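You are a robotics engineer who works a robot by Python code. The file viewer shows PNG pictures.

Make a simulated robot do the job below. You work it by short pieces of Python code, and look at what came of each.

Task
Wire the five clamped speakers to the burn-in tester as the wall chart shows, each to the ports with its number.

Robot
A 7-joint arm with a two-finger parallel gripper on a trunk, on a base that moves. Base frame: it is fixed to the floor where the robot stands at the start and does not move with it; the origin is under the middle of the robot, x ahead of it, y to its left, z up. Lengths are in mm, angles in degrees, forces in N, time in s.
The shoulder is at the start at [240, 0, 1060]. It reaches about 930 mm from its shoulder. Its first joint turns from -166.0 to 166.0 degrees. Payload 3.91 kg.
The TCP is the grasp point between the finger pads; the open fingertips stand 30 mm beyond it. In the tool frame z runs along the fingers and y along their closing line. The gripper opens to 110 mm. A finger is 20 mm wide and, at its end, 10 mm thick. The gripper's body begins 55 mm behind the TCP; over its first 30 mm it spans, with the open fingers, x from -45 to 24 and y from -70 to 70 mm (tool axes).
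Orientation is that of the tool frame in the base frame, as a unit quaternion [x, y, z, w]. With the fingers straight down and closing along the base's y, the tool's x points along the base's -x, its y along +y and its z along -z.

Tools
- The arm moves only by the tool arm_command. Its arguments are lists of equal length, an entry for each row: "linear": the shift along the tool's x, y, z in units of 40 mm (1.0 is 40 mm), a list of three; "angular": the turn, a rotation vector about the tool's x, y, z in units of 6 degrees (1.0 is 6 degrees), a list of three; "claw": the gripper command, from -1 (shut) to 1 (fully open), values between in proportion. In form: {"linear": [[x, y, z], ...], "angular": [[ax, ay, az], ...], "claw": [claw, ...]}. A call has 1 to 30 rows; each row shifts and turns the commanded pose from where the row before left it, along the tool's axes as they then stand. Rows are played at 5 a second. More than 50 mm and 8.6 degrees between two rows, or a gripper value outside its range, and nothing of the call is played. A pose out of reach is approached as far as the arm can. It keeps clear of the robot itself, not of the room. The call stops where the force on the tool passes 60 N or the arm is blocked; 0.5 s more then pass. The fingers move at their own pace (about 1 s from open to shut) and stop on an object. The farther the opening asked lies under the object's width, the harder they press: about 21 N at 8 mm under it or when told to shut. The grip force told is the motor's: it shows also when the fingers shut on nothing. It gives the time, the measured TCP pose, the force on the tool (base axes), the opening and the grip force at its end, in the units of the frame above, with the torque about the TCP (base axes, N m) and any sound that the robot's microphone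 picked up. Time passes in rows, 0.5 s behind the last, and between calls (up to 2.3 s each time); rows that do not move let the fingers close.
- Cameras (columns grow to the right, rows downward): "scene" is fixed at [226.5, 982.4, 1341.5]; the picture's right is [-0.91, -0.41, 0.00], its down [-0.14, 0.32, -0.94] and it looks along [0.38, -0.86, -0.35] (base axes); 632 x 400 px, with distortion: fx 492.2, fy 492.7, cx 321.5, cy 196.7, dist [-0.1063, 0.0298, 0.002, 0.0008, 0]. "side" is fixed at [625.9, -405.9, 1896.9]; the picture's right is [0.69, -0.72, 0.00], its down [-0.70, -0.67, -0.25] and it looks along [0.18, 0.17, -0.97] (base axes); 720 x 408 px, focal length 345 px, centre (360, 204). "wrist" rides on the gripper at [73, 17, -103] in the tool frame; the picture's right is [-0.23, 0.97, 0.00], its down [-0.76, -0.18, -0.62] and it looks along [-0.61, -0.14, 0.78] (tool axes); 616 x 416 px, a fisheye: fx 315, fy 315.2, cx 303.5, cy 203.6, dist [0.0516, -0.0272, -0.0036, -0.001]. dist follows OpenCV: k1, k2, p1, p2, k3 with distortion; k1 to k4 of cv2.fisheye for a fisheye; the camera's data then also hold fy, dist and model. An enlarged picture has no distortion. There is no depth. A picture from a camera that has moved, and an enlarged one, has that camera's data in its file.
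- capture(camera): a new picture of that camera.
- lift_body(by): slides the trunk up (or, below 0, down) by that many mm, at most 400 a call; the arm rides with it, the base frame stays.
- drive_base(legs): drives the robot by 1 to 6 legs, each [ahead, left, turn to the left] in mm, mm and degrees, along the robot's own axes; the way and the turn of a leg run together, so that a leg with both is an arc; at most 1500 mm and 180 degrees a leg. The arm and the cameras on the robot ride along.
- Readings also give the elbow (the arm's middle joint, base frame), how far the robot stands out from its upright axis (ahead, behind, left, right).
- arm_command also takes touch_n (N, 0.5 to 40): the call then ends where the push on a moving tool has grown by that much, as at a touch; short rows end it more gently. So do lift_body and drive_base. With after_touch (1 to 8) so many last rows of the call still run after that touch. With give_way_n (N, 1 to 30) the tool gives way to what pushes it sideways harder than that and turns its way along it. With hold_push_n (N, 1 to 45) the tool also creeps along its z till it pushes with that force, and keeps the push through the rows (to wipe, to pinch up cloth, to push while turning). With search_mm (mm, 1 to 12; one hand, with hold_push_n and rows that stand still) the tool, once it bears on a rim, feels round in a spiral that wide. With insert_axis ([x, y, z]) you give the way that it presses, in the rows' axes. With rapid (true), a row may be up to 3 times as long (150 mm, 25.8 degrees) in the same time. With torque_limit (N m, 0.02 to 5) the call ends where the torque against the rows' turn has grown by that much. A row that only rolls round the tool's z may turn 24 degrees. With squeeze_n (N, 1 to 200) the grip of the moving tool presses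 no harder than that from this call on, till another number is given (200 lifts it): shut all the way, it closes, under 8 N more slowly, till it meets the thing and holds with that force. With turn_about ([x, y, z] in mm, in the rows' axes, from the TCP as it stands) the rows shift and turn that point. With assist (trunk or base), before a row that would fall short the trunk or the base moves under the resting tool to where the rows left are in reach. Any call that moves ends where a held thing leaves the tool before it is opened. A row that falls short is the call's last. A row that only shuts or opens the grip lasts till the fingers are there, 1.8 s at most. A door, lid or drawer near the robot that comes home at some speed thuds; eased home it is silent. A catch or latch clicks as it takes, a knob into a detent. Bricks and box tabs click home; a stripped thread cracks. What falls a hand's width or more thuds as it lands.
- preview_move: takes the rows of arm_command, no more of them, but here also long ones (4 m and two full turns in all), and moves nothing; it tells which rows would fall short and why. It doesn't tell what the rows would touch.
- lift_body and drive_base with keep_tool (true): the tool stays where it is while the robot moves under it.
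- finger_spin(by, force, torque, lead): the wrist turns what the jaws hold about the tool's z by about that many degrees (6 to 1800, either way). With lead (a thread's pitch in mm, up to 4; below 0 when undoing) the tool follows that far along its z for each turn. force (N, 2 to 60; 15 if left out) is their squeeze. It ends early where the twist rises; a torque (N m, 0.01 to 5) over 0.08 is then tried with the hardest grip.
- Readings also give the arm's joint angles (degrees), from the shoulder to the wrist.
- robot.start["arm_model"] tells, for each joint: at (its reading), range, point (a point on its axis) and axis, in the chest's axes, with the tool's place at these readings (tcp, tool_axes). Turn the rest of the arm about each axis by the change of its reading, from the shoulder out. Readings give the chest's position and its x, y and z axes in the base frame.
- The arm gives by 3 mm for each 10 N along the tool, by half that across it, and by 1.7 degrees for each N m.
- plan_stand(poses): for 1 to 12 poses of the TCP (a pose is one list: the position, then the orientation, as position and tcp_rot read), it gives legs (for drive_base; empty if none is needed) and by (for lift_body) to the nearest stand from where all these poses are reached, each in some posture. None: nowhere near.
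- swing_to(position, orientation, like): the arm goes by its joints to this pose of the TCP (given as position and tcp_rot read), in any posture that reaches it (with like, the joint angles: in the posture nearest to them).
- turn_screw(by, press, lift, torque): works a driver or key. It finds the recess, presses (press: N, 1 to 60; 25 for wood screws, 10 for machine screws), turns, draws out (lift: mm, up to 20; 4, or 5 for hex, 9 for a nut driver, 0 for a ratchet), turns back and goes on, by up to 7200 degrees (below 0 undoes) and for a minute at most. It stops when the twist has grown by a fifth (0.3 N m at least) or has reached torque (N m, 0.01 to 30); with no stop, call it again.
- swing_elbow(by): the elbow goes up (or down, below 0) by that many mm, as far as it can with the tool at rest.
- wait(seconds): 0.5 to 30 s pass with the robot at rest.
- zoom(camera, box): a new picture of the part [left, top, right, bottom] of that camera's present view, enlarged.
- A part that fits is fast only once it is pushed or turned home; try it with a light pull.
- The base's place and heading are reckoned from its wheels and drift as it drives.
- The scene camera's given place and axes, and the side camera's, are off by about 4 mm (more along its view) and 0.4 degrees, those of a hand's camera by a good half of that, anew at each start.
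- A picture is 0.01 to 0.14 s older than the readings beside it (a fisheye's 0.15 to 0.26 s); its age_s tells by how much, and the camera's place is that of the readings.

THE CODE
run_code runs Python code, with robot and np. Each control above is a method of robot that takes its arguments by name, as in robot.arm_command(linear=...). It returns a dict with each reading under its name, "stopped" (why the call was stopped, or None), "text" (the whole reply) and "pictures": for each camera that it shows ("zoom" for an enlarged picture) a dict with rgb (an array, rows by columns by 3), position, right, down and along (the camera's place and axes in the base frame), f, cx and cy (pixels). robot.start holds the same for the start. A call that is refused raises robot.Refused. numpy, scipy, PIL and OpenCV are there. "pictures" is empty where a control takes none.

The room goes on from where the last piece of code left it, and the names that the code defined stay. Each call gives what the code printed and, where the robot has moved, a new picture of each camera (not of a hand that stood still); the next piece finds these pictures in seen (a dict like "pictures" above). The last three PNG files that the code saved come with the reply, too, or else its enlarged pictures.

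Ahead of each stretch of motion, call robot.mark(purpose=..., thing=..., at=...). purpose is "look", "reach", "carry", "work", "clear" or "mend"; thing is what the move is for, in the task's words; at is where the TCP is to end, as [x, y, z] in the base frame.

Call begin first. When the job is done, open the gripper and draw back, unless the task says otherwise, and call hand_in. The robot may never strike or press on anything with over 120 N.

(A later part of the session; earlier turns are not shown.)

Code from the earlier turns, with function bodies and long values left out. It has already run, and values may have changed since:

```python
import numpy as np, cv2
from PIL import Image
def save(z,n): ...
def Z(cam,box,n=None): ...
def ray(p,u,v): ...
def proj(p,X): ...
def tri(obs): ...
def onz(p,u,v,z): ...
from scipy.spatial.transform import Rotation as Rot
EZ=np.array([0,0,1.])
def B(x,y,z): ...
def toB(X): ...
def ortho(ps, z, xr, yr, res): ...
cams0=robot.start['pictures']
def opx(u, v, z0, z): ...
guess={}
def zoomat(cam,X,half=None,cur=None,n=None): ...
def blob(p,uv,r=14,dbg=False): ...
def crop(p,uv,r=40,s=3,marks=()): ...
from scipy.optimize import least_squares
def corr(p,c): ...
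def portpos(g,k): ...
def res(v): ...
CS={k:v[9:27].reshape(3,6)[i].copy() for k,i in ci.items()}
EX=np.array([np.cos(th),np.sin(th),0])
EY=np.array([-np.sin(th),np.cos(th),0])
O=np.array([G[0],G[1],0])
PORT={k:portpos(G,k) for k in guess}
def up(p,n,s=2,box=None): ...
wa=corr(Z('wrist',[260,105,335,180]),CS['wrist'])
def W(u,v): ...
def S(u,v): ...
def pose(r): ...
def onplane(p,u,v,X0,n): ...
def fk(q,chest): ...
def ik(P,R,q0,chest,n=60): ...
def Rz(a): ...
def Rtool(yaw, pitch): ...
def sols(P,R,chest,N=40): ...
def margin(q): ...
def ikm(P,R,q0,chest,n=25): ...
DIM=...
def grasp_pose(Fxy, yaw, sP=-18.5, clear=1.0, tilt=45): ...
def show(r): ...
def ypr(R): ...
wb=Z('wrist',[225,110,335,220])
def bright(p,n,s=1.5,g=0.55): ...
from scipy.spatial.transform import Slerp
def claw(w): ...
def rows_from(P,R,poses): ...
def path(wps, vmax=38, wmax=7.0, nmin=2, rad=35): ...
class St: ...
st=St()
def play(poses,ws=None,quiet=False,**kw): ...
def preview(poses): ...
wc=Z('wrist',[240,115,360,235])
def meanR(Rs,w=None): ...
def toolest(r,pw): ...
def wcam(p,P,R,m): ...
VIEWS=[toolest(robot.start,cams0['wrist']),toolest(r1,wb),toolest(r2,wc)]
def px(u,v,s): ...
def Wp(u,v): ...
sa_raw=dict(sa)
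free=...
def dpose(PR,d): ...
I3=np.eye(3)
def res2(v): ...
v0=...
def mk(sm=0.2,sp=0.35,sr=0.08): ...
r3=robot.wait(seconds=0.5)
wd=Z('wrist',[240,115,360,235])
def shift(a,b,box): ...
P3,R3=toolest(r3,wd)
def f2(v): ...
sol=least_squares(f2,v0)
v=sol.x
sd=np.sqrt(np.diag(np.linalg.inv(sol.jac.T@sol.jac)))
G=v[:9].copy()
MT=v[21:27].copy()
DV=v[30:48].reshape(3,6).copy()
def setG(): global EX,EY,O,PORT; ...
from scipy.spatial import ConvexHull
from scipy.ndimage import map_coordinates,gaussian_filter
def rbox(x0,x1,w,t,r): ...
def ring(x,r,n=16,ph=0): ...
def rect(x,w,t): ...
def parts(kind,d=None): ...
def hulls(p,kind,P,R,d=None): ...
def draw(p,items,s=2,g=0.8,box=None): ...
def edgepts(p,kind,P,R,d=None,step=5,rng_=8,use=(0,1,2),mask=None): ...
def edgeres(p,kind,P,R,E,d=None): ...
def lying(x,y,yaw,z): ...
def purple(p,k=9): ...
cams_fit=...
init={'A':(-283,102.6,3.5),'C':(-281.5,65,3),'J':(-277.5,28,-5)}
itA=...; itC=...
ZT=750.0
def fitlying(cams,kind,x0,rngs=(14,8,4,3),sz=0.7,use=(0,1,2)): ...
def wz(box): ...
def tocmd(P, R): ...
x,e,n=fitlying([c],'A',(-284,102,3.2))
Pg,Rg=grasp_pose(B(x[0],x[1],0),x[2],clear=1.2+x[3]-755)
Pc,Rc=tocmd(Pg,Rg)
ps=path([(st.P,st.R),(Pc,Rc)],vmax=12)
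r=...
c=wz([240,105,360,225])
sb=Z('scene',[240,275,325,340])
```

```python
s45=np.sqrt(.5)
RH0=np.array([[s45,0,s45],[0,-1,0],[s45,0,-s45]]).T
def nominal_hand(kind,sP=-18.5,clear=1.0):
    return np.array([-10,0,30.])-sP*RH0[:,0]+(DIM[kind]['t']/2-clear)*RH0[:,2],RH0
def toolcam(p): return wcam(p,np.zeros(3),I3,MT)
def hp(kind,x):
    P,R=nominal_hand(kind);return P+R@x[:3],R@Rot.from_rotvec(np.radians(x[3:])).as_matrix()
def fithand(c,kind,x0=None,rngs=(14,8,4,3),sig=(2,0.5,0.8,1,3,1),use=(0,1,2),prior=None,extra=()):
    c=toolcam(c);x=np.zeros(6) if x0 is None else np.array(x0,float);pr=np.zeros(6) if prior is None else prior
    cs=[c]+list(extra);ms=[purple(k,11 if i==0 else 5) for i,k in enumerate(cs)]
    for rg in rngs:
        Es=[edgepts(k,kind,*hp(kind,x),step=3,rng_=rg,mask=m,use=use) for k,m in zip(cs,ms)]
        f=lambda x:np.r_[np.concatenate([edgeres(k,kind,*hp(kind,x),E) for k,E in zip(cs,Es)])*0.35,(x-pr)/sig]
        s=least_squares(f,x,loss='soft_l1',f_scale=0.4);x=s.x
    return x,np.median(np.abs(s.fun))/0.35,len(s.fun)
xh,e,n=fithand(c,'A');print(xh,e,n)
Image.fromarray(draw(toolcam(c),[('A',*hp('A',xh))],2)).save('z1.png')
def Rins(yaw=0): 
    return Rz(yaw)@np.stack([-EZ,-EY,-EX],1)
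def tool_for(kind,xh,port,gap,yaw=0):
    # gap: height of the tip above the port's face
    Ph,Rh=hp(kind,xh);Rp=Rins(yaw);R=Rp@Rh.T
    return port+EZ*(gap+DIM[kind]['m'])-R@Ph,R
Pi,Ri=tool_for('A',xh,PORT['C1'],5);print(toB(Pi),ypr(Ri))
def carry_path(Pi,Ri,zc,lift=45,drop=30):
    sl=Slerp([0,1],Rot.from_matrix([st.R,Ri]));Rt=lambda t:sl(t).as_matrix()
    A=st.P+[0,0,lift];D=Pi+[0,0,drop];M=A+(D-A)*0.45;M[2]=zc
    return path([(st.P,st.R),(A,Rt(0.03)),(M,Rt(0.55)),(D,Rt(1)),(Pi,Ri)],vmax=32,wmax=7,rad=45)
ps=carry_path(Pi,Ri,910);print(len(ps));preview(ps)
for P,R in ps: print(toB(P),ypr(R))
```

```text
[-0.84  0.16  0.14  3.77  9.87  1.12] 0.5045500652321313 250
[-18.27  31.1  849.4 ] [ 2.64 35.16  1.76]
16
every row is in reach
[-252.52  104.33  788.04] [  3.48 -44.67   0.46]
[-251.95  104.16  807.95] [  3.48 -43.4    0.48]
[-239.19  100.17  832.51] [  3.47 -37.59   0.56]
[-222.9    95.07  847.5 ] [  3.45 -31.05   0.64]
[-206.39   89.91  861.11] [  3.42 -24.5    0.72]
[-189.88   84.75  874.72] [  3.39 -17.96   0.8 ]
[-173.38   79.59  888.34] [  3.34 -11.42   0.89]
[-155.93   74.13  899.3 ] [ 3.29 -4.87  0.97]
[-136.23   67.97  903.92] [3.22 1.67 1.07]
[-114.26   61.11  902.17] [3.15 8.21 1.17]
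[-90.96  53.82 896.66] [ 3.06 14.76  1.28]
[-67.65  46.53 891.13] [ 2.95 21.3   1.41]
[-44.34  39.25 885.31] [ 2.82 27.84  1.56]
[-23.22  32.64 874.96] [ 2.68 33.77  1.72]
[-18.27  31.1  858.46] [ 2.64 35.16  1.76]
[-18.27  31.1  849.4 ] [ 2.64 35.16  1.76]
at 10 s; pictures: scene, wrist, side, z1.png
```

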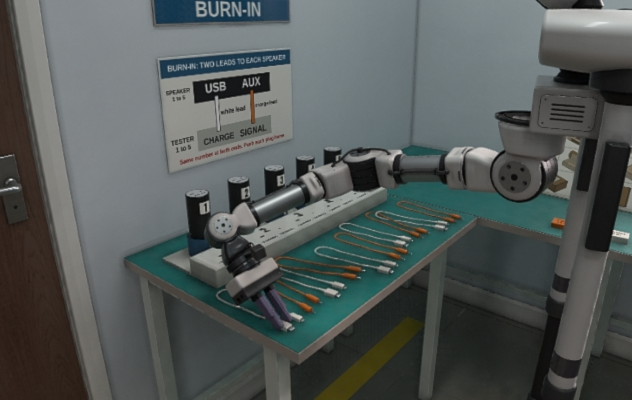

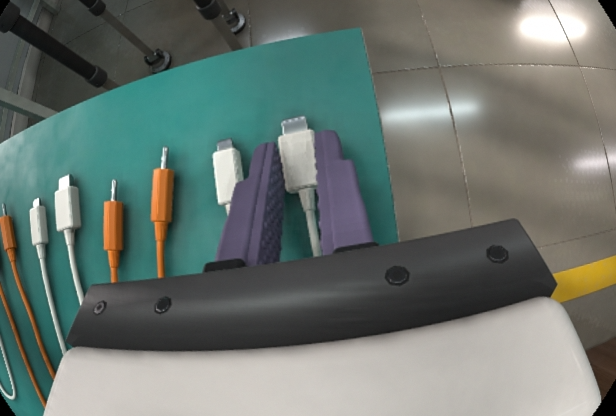

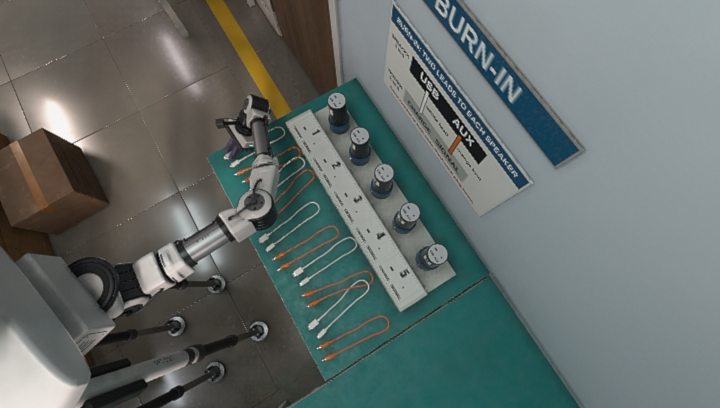

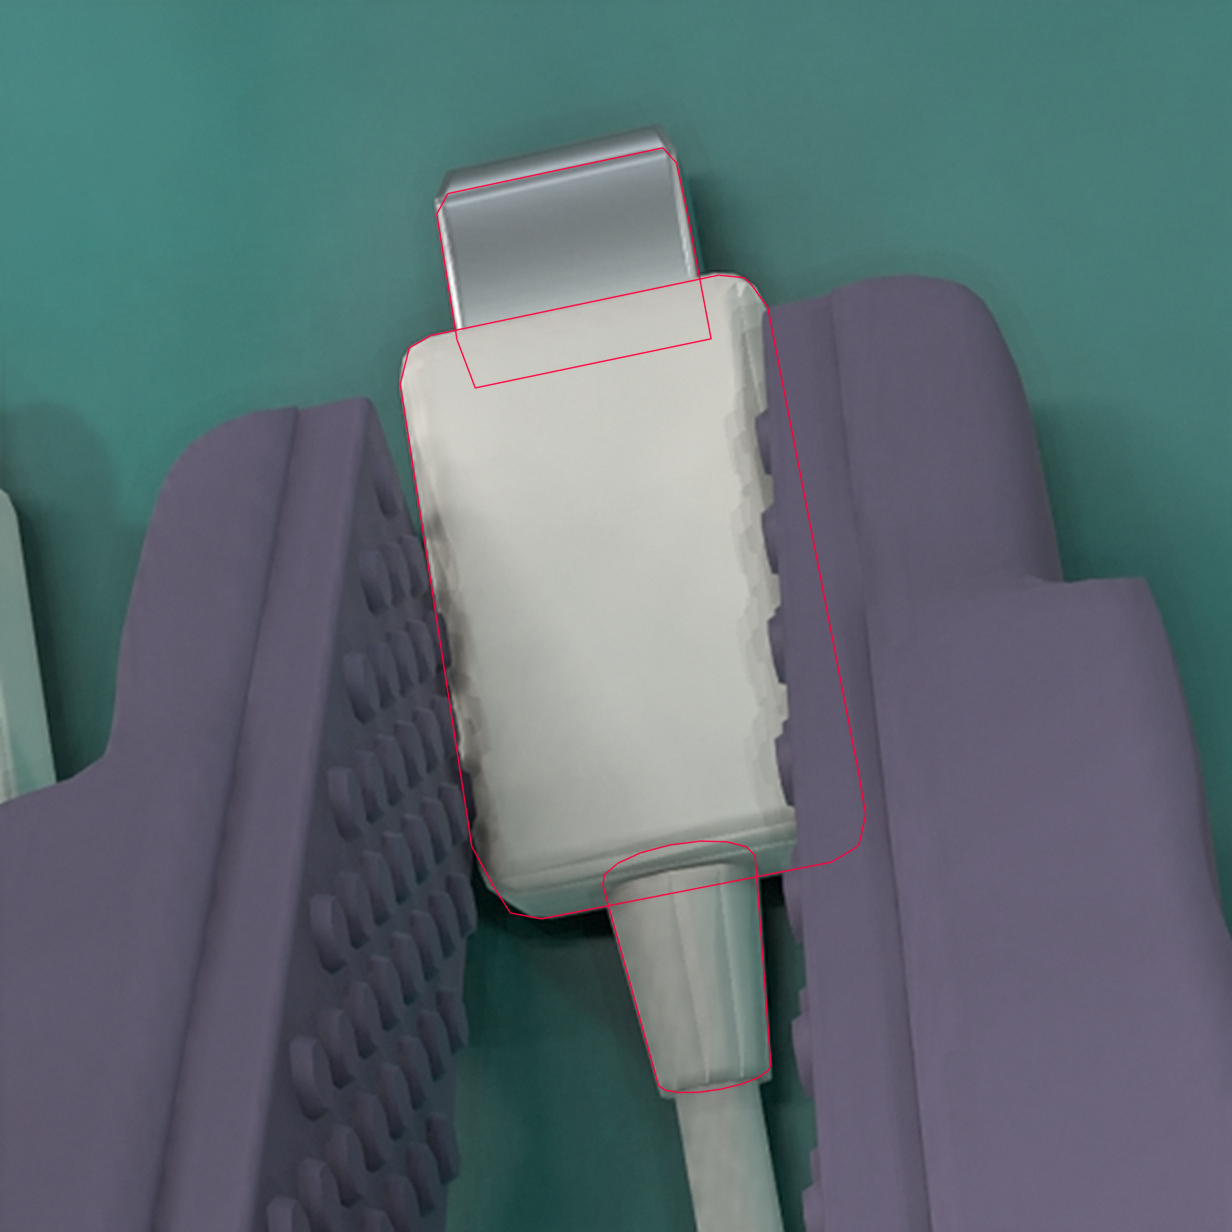

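```python
def edgepts(p,kind,P,R,d=None,step=5,rng_=8,use=(0,1,2),mask=None,rel=0.3):
    H=hulls(p,kind,P,R,d)
    if '_sm' not in p: p['_sm']=gaussian_filter(p['rgb'].astype(float),(0.8,0.8,0))
    img=p['_sm'];out=[];hh,ww=img.shape[:2]
    ss=np.arange(-rng_-.5,rng_+.51,0.25);sc=ss[2:-2]
    for j,(uv,idx) in enumerate(H):
        if j not in use: continue
        cen=uv.mean(0)
        for i in range(len(uv)):
            a,b=uv[i],uv[(i+1)%len(uv)];L=np.linalg.norm(b-a)
            if L<3: continue
            n=np.array([b[1]-a[1],a[0]-b[0]])/L
            if n@(a-cen)<0: n=-n
            N=max(1,int(L/step))
            for t in (np.arange(N)+.5)/N:
                q=a+t*(b-a)
                if not(rng_<q[0]<ww-rng_-1 and rng_<q[1]<hh-rng_-1): continue
                if any(cv2.pointPolygonTest(H[k][0].astype(np.float32),(float(q[0]),float(q[1])),True)>-3 for k in range(3) if k!=j): continue
                if mask is not None and mask[int(q[1]),int(q[0])]: continue
                xy=q+ss[:,None]*n
                c=np.stack([map_coordinates(img[...,k],[xy[:,1],xy[:,0]],order=1) for k in range(3)],1)
                dc=c[4:]-c[:-4];lum=dc.mean(1);gm=np.sqrt(3*lum**2+9*((dc-lum[:,None])**2).sum(1))
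                pk=np.where((gm[1:-1]>=gm[:-2])&(gm[1:-1]>gm[2:])&(gm[1:-1]>max(8,rel*gm.max())))[0]+1
                if not len(pk): continue
                k=pk[-1]
                lo,hi=max(0,k-4),min(len(gm),k+5);wv=np.clip(gm[lo:hi]-0.6*gm[k],0,0.4*gm[k]);so=(wv*sc[lo:hi]).sum()/wv.sum()
                out.append((j,idx[i],idx[(i+1)%len(uv)],q+so*n))
    return out
for sg in [(2,0.5,0.8,0.3,0.3,0.5),(2,0.5,0.8,1,3,1)]:
    xh,e,n=fithand(c,'A',sig=sg);print(xh,e,n)
xh,e,n=fithand(c,'A',sig=(2,0.5,0.8,0.2,0.2,0.4))
Image.fromarray(draw(toolcam(c),[('A',*hp('A',xh))],2)).save('z1.png');print(xh)
sbc=corr(sb,CS['scene']);Ph,Rh=hp('A',xh)
Image.fromarray(draw(sbc,[('A',st.Pa+st.Ra@Ph,st.Ra@Rh)],2)).save('z2.png')
```

```text
[-0.36 -0.02  0.62  0.04  1.16  0.09] 0.5057458995225101 238
[-0.38  0.07  0.67  2.37  1.89  0.33] 0.7500175052529963 252
[-0.33 -0.    0.51  0.02  0.66  0.03]
at 10 s; pictures: z1.png, z2.png
```

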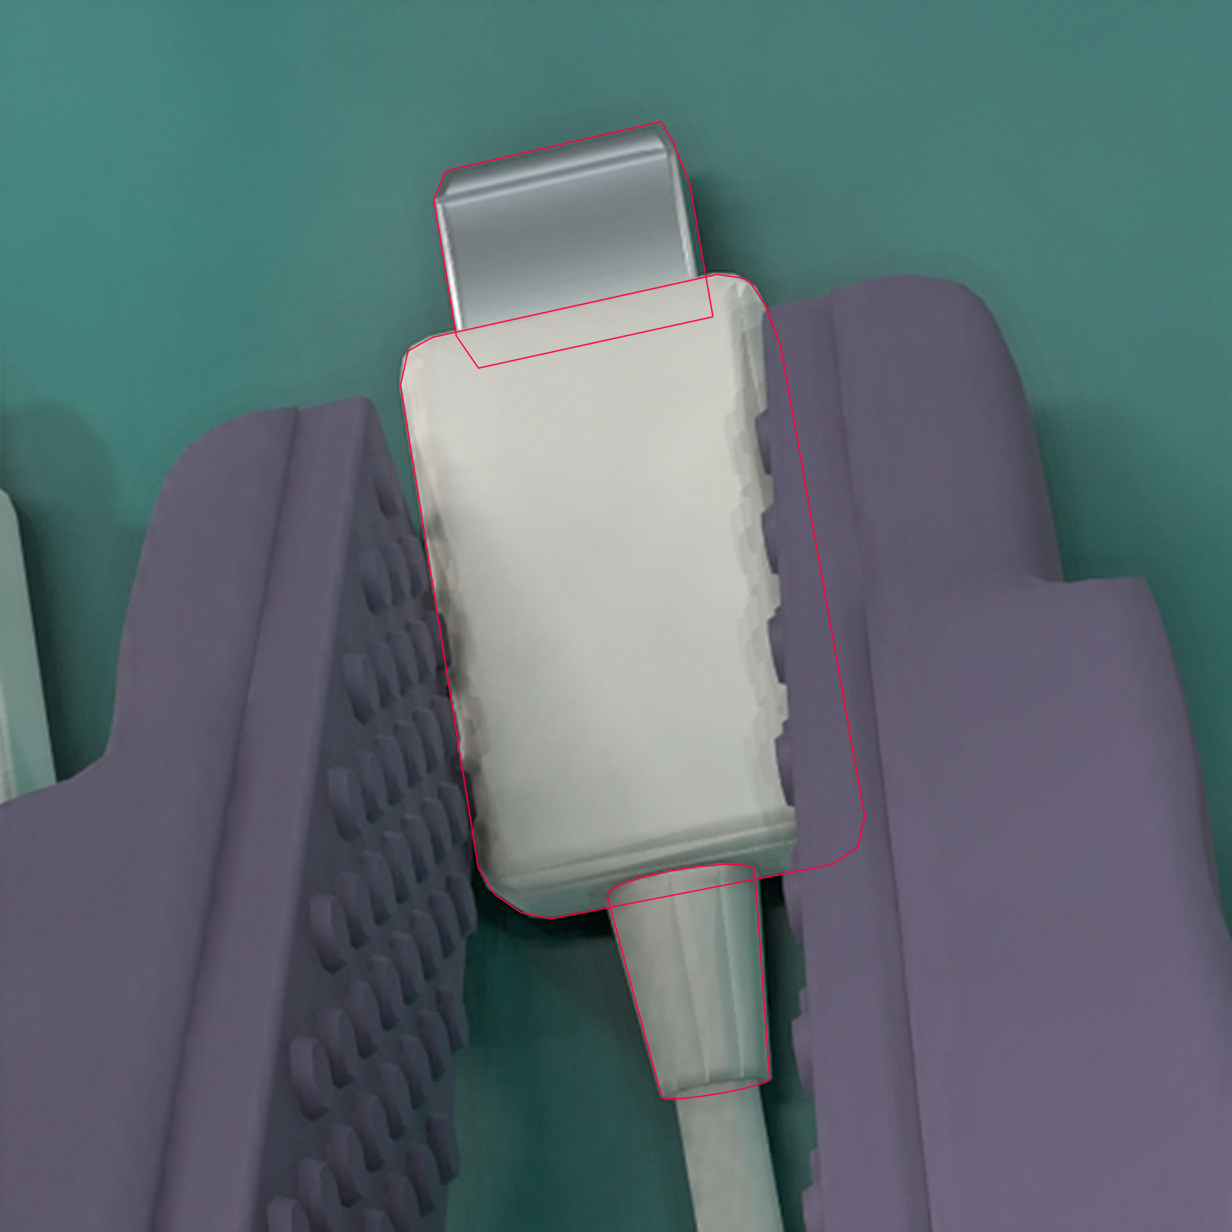

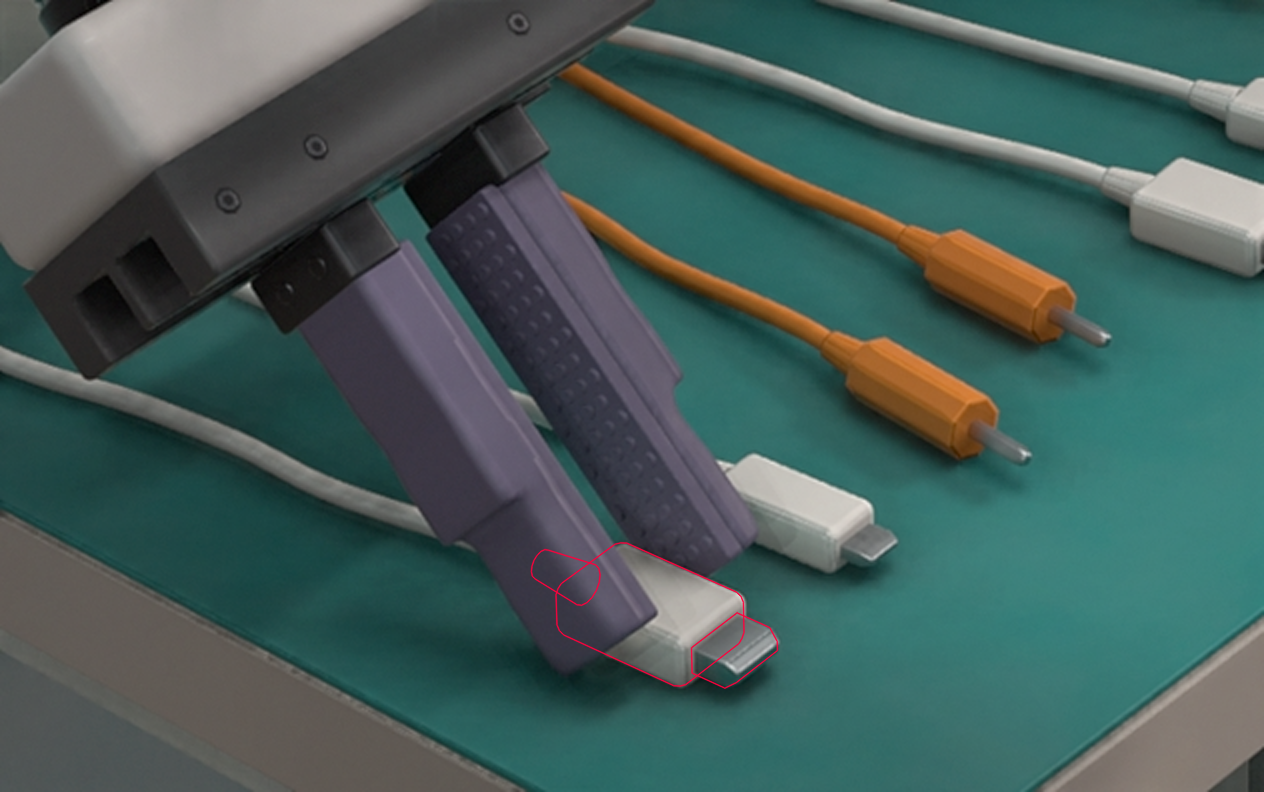

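```python
xh=np.array([-0.33,0,0.5,0,0,0.]);c_grasp=c
def gins(R): return ypr(R)
Pi,Ri=tool_for('A',xh,PORT['C1'],5)
ps=carry_path(Pi,Ri,915);print(len(ps))
robot.mark(purpose='carry',thing='white lead 1, USB-A plug to CHARGE 1',at=[float(a) for a in tool_for('A',xh,PORT['C1'],-9)[0]])
r=play(ps+[ps[-1]]*3,0)
c=wz([240,85,360,205]);Ph,Rh=hp('A',xh)
def portpoly(k):
    X=PORT[k]
    if k[0] in 'SA':
        a=np.linspace(0,2*np.pi,24,endpoint=False);return X+2.2*(np.cos(a)[:,None]*EX+np.sin(a)[:,None]*EY)
    w,t=(13,6) if k[0]=='C' else (9.2,4)
    return np.array([X+a*t/2*EX+b*w/2*EY for a,b in[(1,1),(1,-1),(-1,-1),(-1,1)]])
Image.fromarray(draw(c,[('A',st.Pa+st.Ra@Ph,st.Ra@Rh),portpoly('C1')],2)).save('z1.png')
sb=corr(zoomat('scene',PORT['C1']+[0,0,20]),CS['scene'])
Image.fromarray(draw(sb,[('A',st.Pa+st.Ra@Ph,st.Ra@Rh),portpoly('C1')],2)).save('z2.png')
sc=Z('scene',[150,130,390,350]);up(sc,'z3.png',2)
```

```text
17
t 14.1 stop None B [-23.82  31.89 845.1 ] yaw/pitch/roll [ 0.07 44.88  0.35] F [-0.1, 0.8, 0.1] w 16.9 21.2 q [  28  105 -114  101   52  -67  103]
  read-cmd [-0.04 -1.1  -1.16] [0.27 0.05 0.31]
at 14 s; pictures: scene, wrist, side, z1.png, z2.png, z3.png
```

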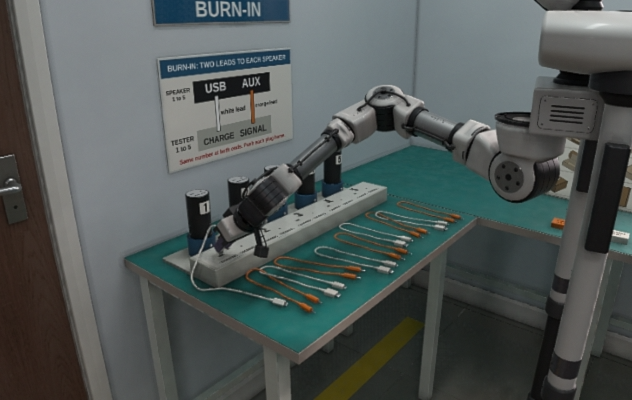

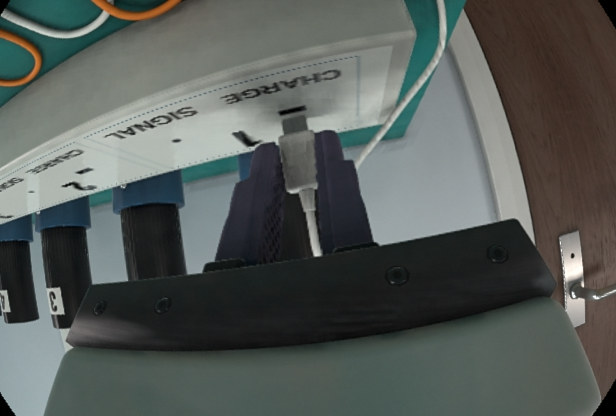

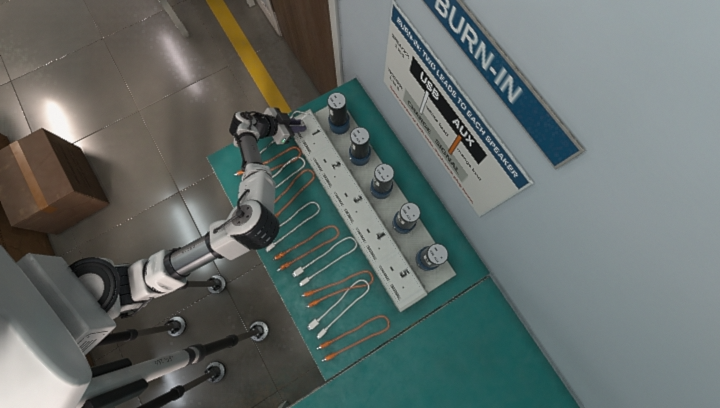

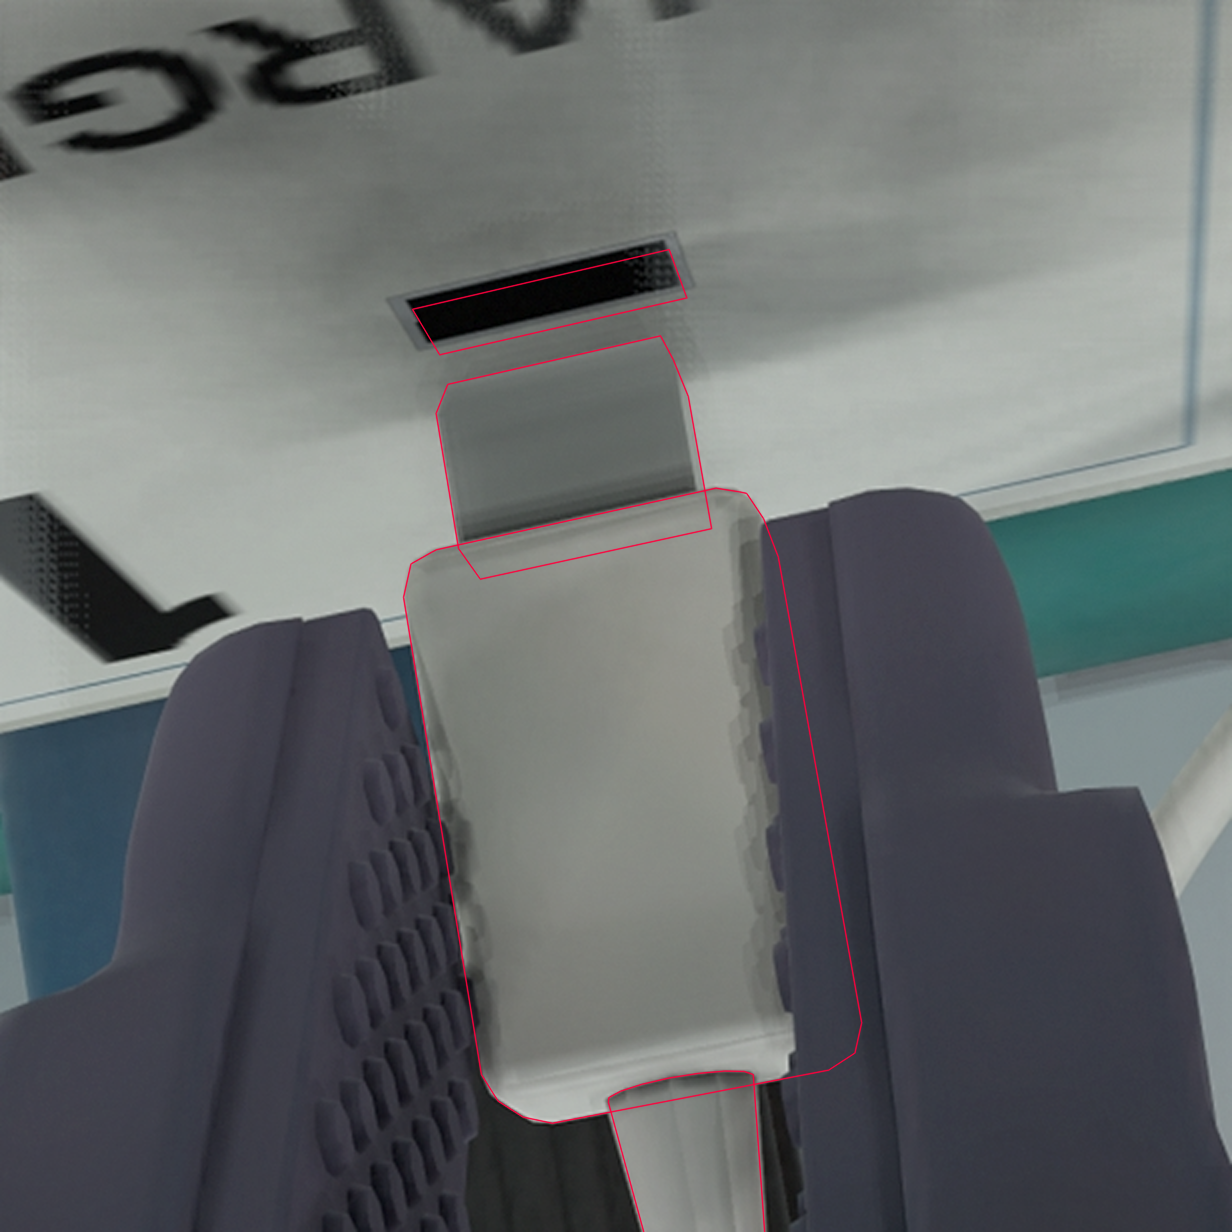

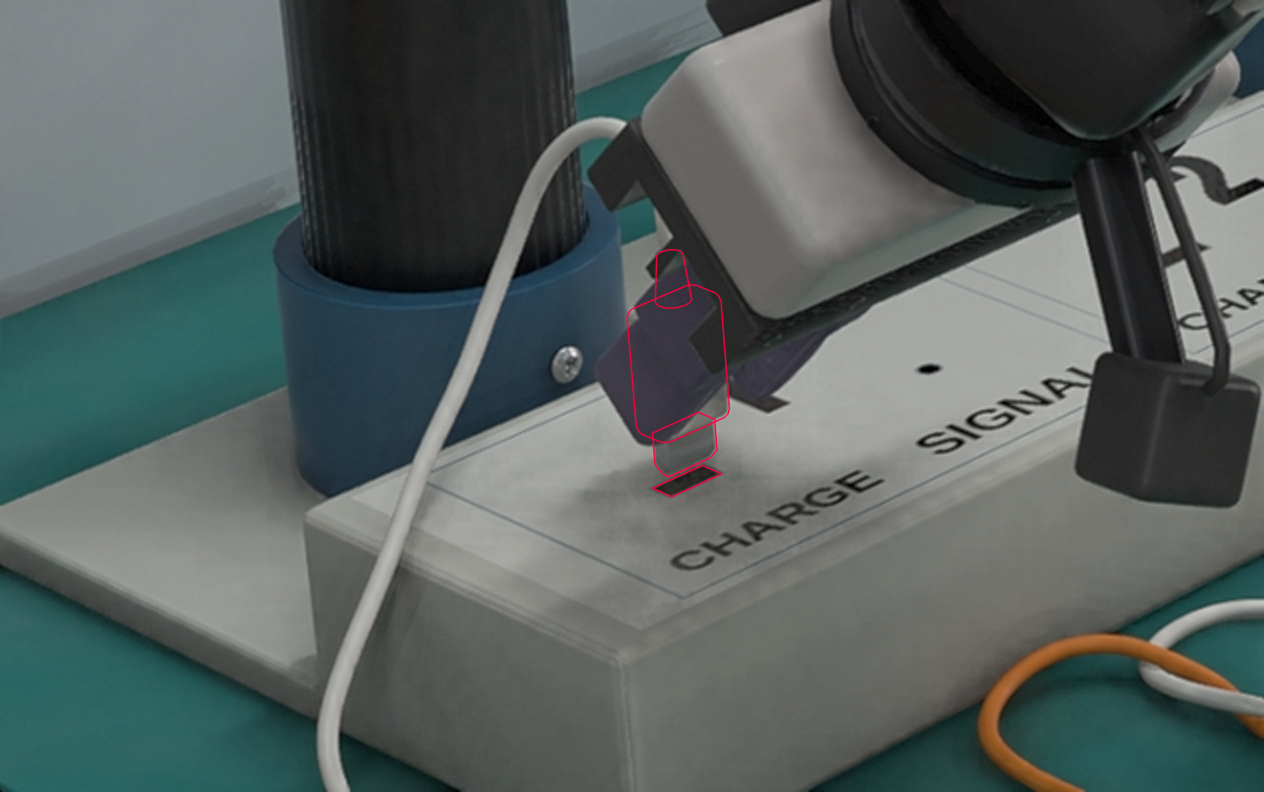

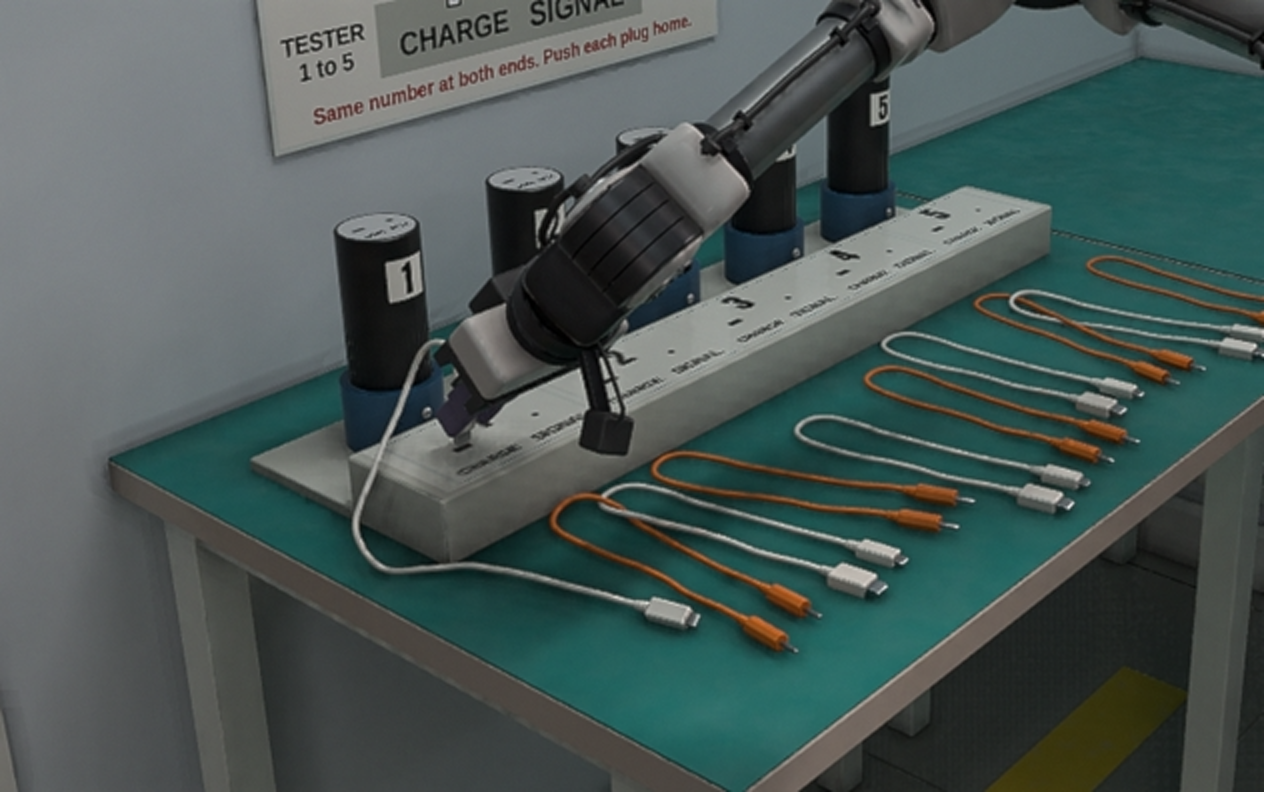

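```python
def wraw(X,half=40):
    p=dict(cams0['wrist']);p=wcam(p,st.Pa,st.Ra,MT);u,v=proj(p,X)[0]
    u=min(max(u,half),616-half);v=min(max(v,half),416-half)
    return Z('wrist',[u-half,v-half,u+half,v+half])
def portcentre(c,k):
    poly=proj(c,portpoly(k));uv=poly.mean(0);sc=c['f']/np.linalg.norm(PORT[k]-c['position'])
    lo=np.maximum(poly.min(0)-3*sc,0).astype(int);hi=(poly.max(0)+3*sc).astype(int)
    g=gaussian_filter(c['rgb'].astype(float).mean(2),1.0)[lo[1]:hi[1],lo[0]:hi[0]]
    m=np.zeros(g.shape,np.uint8);cv2.fillConvexPoly(m,(poly-lo).astype(np.int32),1)
    md=cv2.dilate(m,np.ones((int(2.5*sc)|1,)*2,np.uint8))>0
    dark=np.percentile(g[md],2);bg=np.percentile(g[md],65)
    n,lab,stt,ce=cv2.connectedComponentsWithStats((g<dark+0.45*(bg-dark)).astype(np.uint8))
    i=1+np.argmax([((lab==j)&md).sum() for j in range(1,n)])
    h=cv2.convexHull(np.argwhere(lab==i)[:,::-1].astype(np.float32));M=cv2.moments(h)
    return np.array([M['m10']/M['m00'],M['m01']/M['m00']])+lo,M['m00']/cv2.contourArea(poly.astype(np.float32)),h[:,0]+lo
def locate(keys,manual={}):
    ob=[];tiles=[]
    pw=Z('wrist',[280,180,330,230]);st.Pa,st.Ra=toolest(st.r,pw)
    for k in keys:
        p=wraw(PORT[k],35);cc=wcam(p,st.Pa,st.Ra,MT);uv,ar,h=portcentre(cc,k)
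        if k in manual: uv=np.array(manual[k])
        ob.append((k,p,uv));print(k,'area',round(ar,2),'dpx',uv-proj(cc,PORT[k])[0])
        im=(255*(p['rgb']/255.)**0.7).astype(np.uint8);cv2.polylines(im,[h.astype(np.int32)],True,(255,0,0),1);cv2.drawMarker(im,tuple(int(a) for a in np.round(uv)),(0,255,0),0,9,1)
        u,v=np.clip(uv.astype(int),150,616-150);tiles.append(im[v-100:v+100,u-150:u+150])
    def f(d):
        PR=dpose((st.Pa,st.Ra),d)
        return np.r_[np.concatenate([(proj(wcam(p,*PR,MT),PORT[k])[0]-uv)/(0.08*p['f']/np.linalg.norm(PORT[k]-p['position'])) for k,p,uv in ob]),d[:3]/0.7,d[3:]/0.12]
    s=least_squares(f,np.zeros(6));d=s.x;print('pose corr',toB(O+d[:3]),d[3:],'res',np.round(s.fun[:2*len(ob)],1))
    WOBS.append((st.Pa.copy(),st.Ra.copy(),ob))
    st.Pa,st.Ra=dpose((st.Pa,st.Ra),d);return np.hstack(tiles)
WOBS=[]
def tiperr(kind,xh,k):
    Ph,Rh=hp(kind,xh);tip=st.Pa+st.Ra@(Ph+Rh[:,0]*DIM[kind]['m'])
    return toB(tip)-toB(PORT[k]),Rz(-G[2])@np.degrees(Rot.from_matrix(st.Ra@Rh@Rins().T).as_rotvec())
t=locate(['C1','S1','C2']);Image.fromarray(t).save('z1.png')
xh2,e,n=fithand(c,'A',x0=xh,prior=xh,rngs=(6,4,3),sig=(1,0.5,0.5,0.2,0.5,0.4));print(xh2,e,n)
print(tiperr('A',xh,'C1'),tiperr('A',xh2,'C1'))
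```

```text
C1 area 0.94 dpx [-6.18 -8.25]
S1 area 1.11 dpx [-1.01 -9.06]
C2 area 0.91 dpx [ 1.46 -7.11]
pose corr [-0.54  0.37  0.9 ] [-0.03  0.01 -0.  ] res [ 0.5 -0.  -0.5  0.1  0.1  0.1]
[-0.38 -0.04  0.7   0.03  0.18  0.04] 0.371652792845687 193
(array([-0.48,  0.07,  4.17]), array([0.11, 0.07, 0.22])) (array([-0.65,  0.1 ,  4.22]), array([ 0.07, -0.1 ,  0.2 ]))
at 14 s; pictures: z1.png
```

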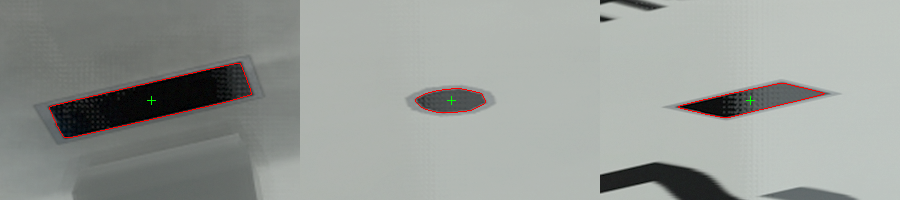

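```python
err,rot=tiperr('A',xh,'C1')
robot.mark(purpose='work',thing='white lead 1, USB-A plug into CHARGE 1',at=[float(a) for a in tool_for('A',xh,PORT['C1'],-9)[0]])
base=st.P-err[0]*EX-err[1]*EY;z_home=st.P[2]-err[2]-9;off0=st.Pa-st.P;print(z_home)
ps=[(base-EZ*d,st.R) for d in (1.5,3.5,6,8.5,11,13,14.5,16,17.5)]
r=play(ps,0,touch_n=12);print(r['text'])
c=wz([240,85,360,205]);Ph,Rh=hp('A',xh)
Image.fromarray(draw(c,[('A',st.Pa+st.Ra@Ph,st.Ra@Rh),portpoly('C1')],2)).save('z1.png');print(tiperr('A',xh,'C1'))
sb=corr(zoomat('scene',PORT['C1']+[0,0,20]),CS['scene']);up(sb,'z2.png',2)
```

```text
833.0910120294865
t 16.3 stop None B [-23.18  32.99 832.8 ] yaw/pitch/roll [-0.1  45.5   0.38] F [-1.4, -0.1, 6.6] w 16.9 21.2 q [  28  103 -114  100   49  -67  104]
  read-cmd [0.12 0.06 4.04] [ 0.13 -0.55  0.17]
t: 16.3
position: [865.7, 118.7, 832.8]
tcp_rot: [0.118, 0.915, -0.047, 0.384]
contact_force: [-1.4, -0.1, 6.6]
ft_torque: [-0.08, -0.16, 0.01]
gripper_width: 16.9
gripper_force: 21.2
joint angles: [27.5, 102.9, -114.3, 100.4, 49.2, -67.0, 104.5]
elbow: [567.8, -135.5, 1124.8]
joints allow a turn about the tool's z of: [140.0, -290.0]
trunk travel left (down, up): [-575.0, 107.0]
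robot x, y, heading: [2.1, 2.8, -0.0]
stands out: [897.0, 340.0, 340.0, 340.0]
chest position: [138.5, 0.3, 1060.3]
chest axes: [[1.0, -0.0001, 0.0008], [0.0001, 1.0, 0.0001], [-0.0008, -0.0001, 1.0]]
heard: snap
(array([ 0.85, -0.33, -8.78]), array([ 0.21, -0.54,  0.14]))
at 17 s; pictures: scene, wrist, side, z1.png, z2.png
```

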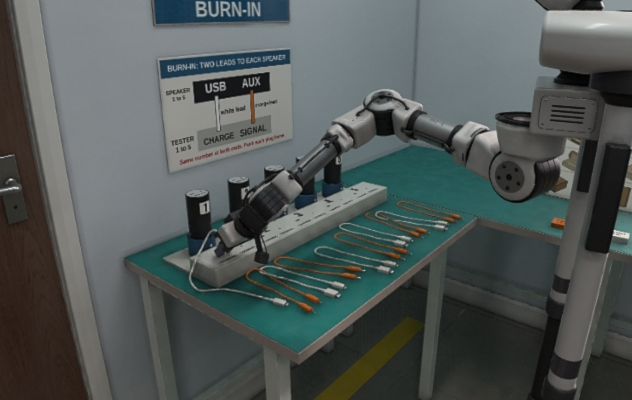

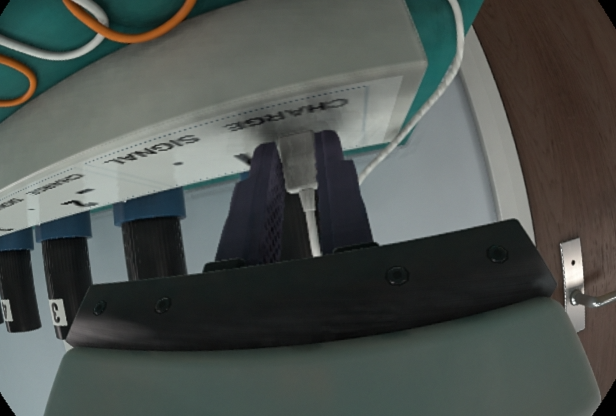

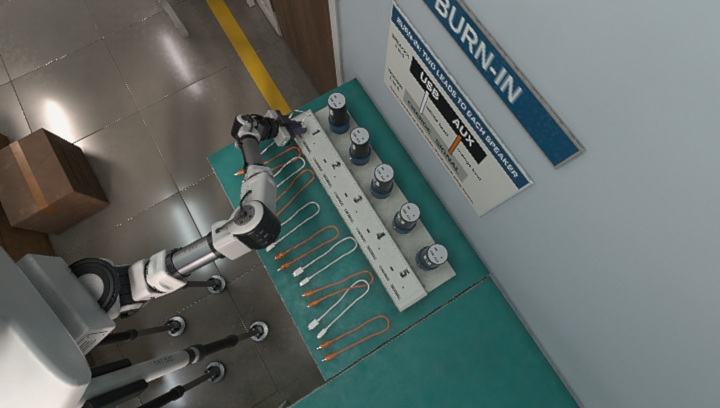

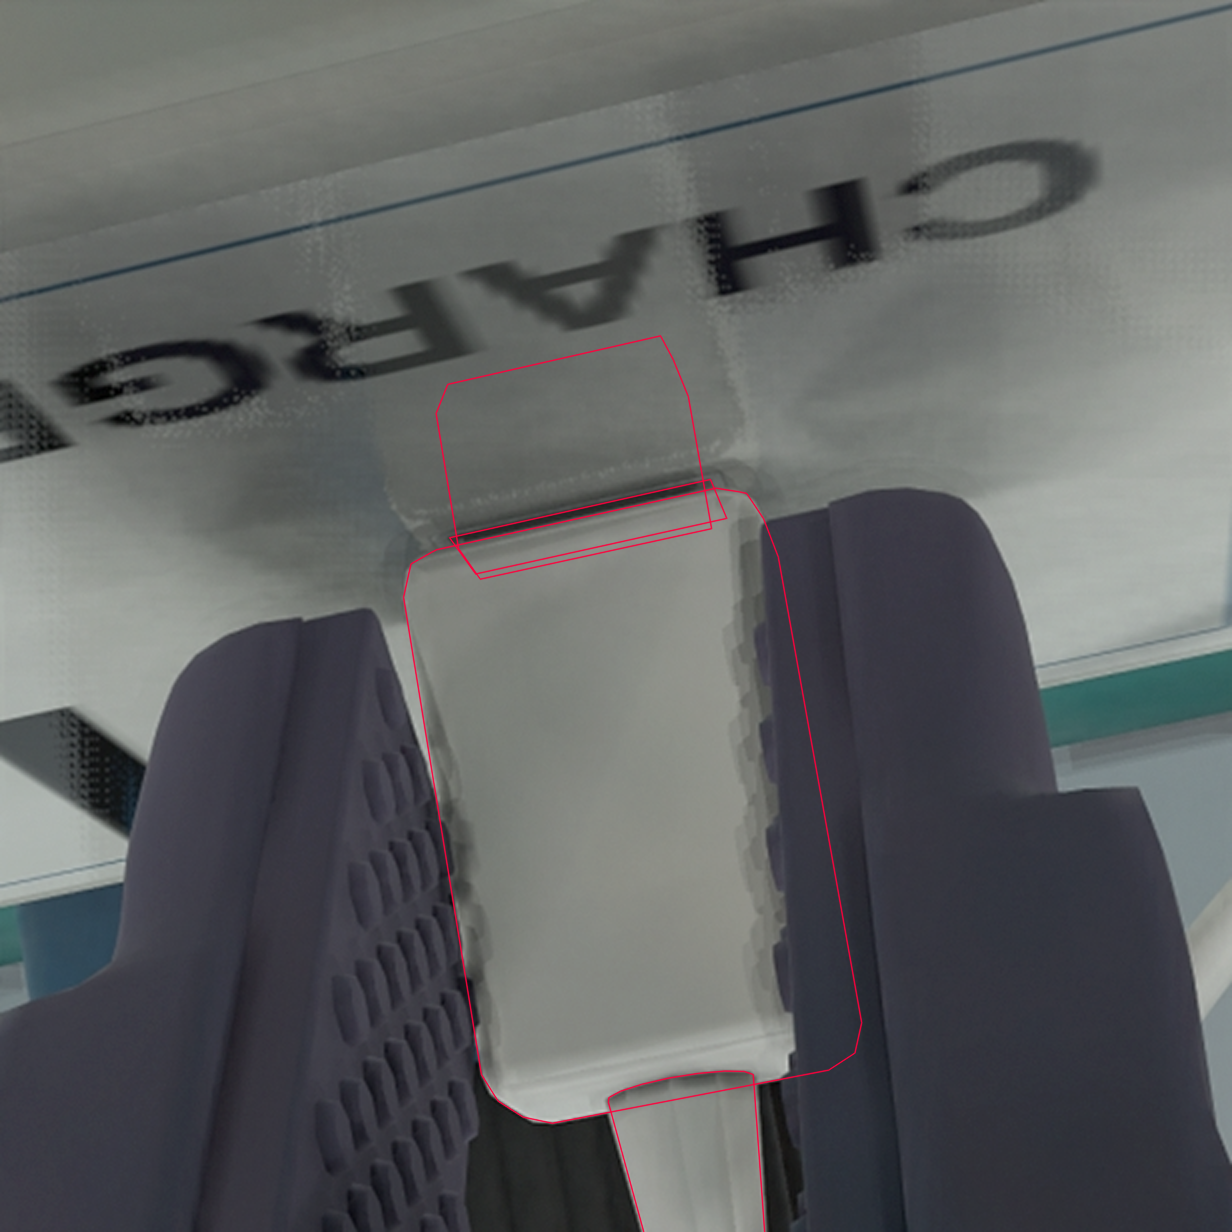

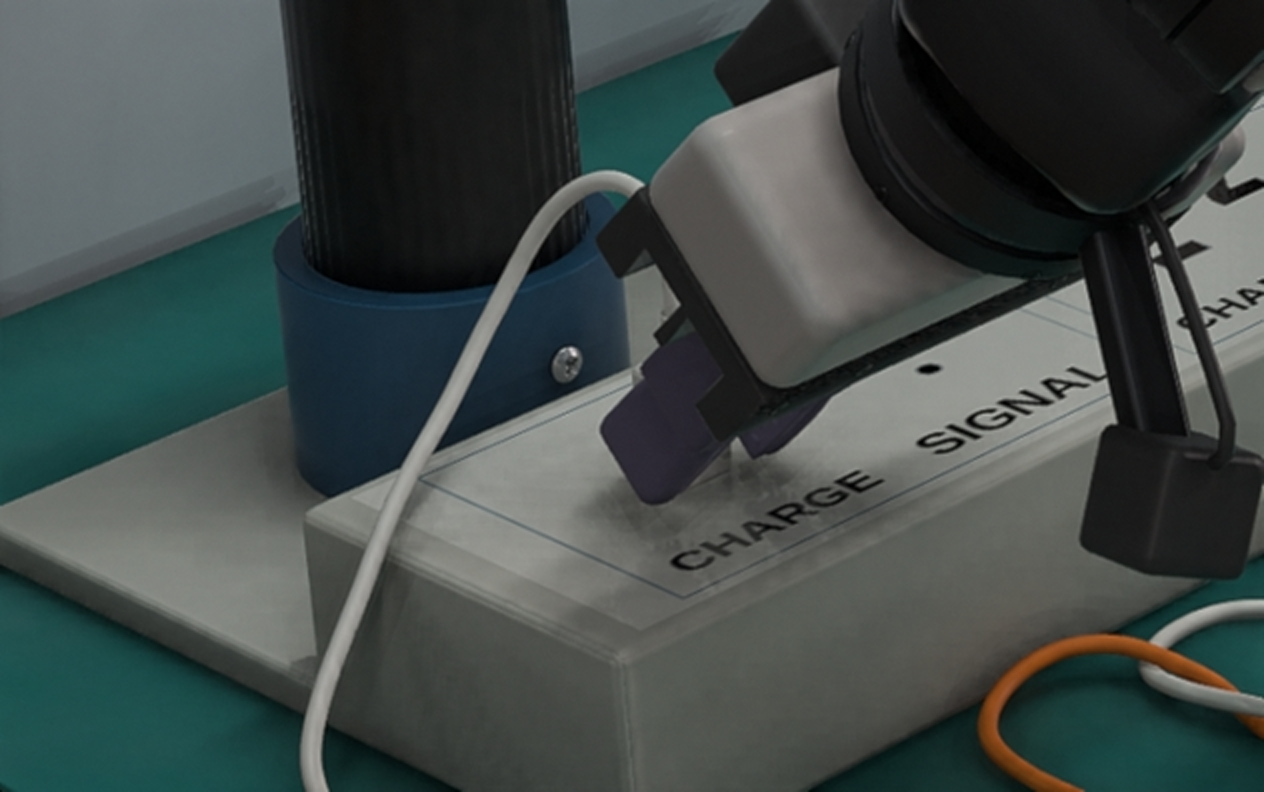

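```python
c_home=c
b0=st.P.copy()
ps=[(np.r_[b0[:2],z],st.R) for z in (z_home-1.5,z_home+1,z_home+2.2,z_home+2.2,z_home+2.2,z_home+2.2)]
r=play(ps,0);print(r['text'])
c=wz([240,85,360,205]);print(shift(c_home,c,(30,60,600,200)),shift(c_home,c,(210,290,390,580)))
Image.fromarray(np.hstack([c_home['rgb'][150:400,130:480],c['rgb'][150:400,130:480]])).resize((1400,500)).save('z1.png')
```

```text
t 18.7 stop None B [-23.32  32.74 832.5 ] yaw/pitch/roll [ 0.03 44.42  0.18] F [0.4, 0.0, -7.9] w 16.9 21.2 q [  28  103 -114  100   51  -67  103]
  read-cmd [-0.02 -0.18 -2.79] [0.27 0.53 0.16]
t: 18.7
position: [865.5, 118.5, 832.5]
tcp_rot: [0.118, 0.918, -0.047, 0.375]
contact_force: [0.4, 0.0, -7.9]
mean force: [-0.35, 0.39, -7.11]
ft_torque: [0.06, 0.24, -0.01]
gripper_width: 16.9
gripper_force: 21.2
joint angles: [27.7, 103.0, -113.8, 100.1, 50.6, -66.9, 103.3]
elbow: [568.0, -134.1, 1129.0]
joints allow a turn about the tool's z of: [140.0, -290.0]
trunk travel left (down, up): [-575.0, 107.0]
robot x, y, heading: [2.1, 2.8, -0.0]
stands out: [897.0, 340.0, 340.0, 340.0]
chest position: [140.5, -0.9, 1060.2]
chest axes: [[1.0, 0.0, -0.0007], [0.0, 1.0, -0.0001], [0.0007, 0.0001, 1.0]]
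[0.54 3.9 ] [-0.02 -0.04]
at 19 s; pictures: scene, wrist, side, z1.png
```

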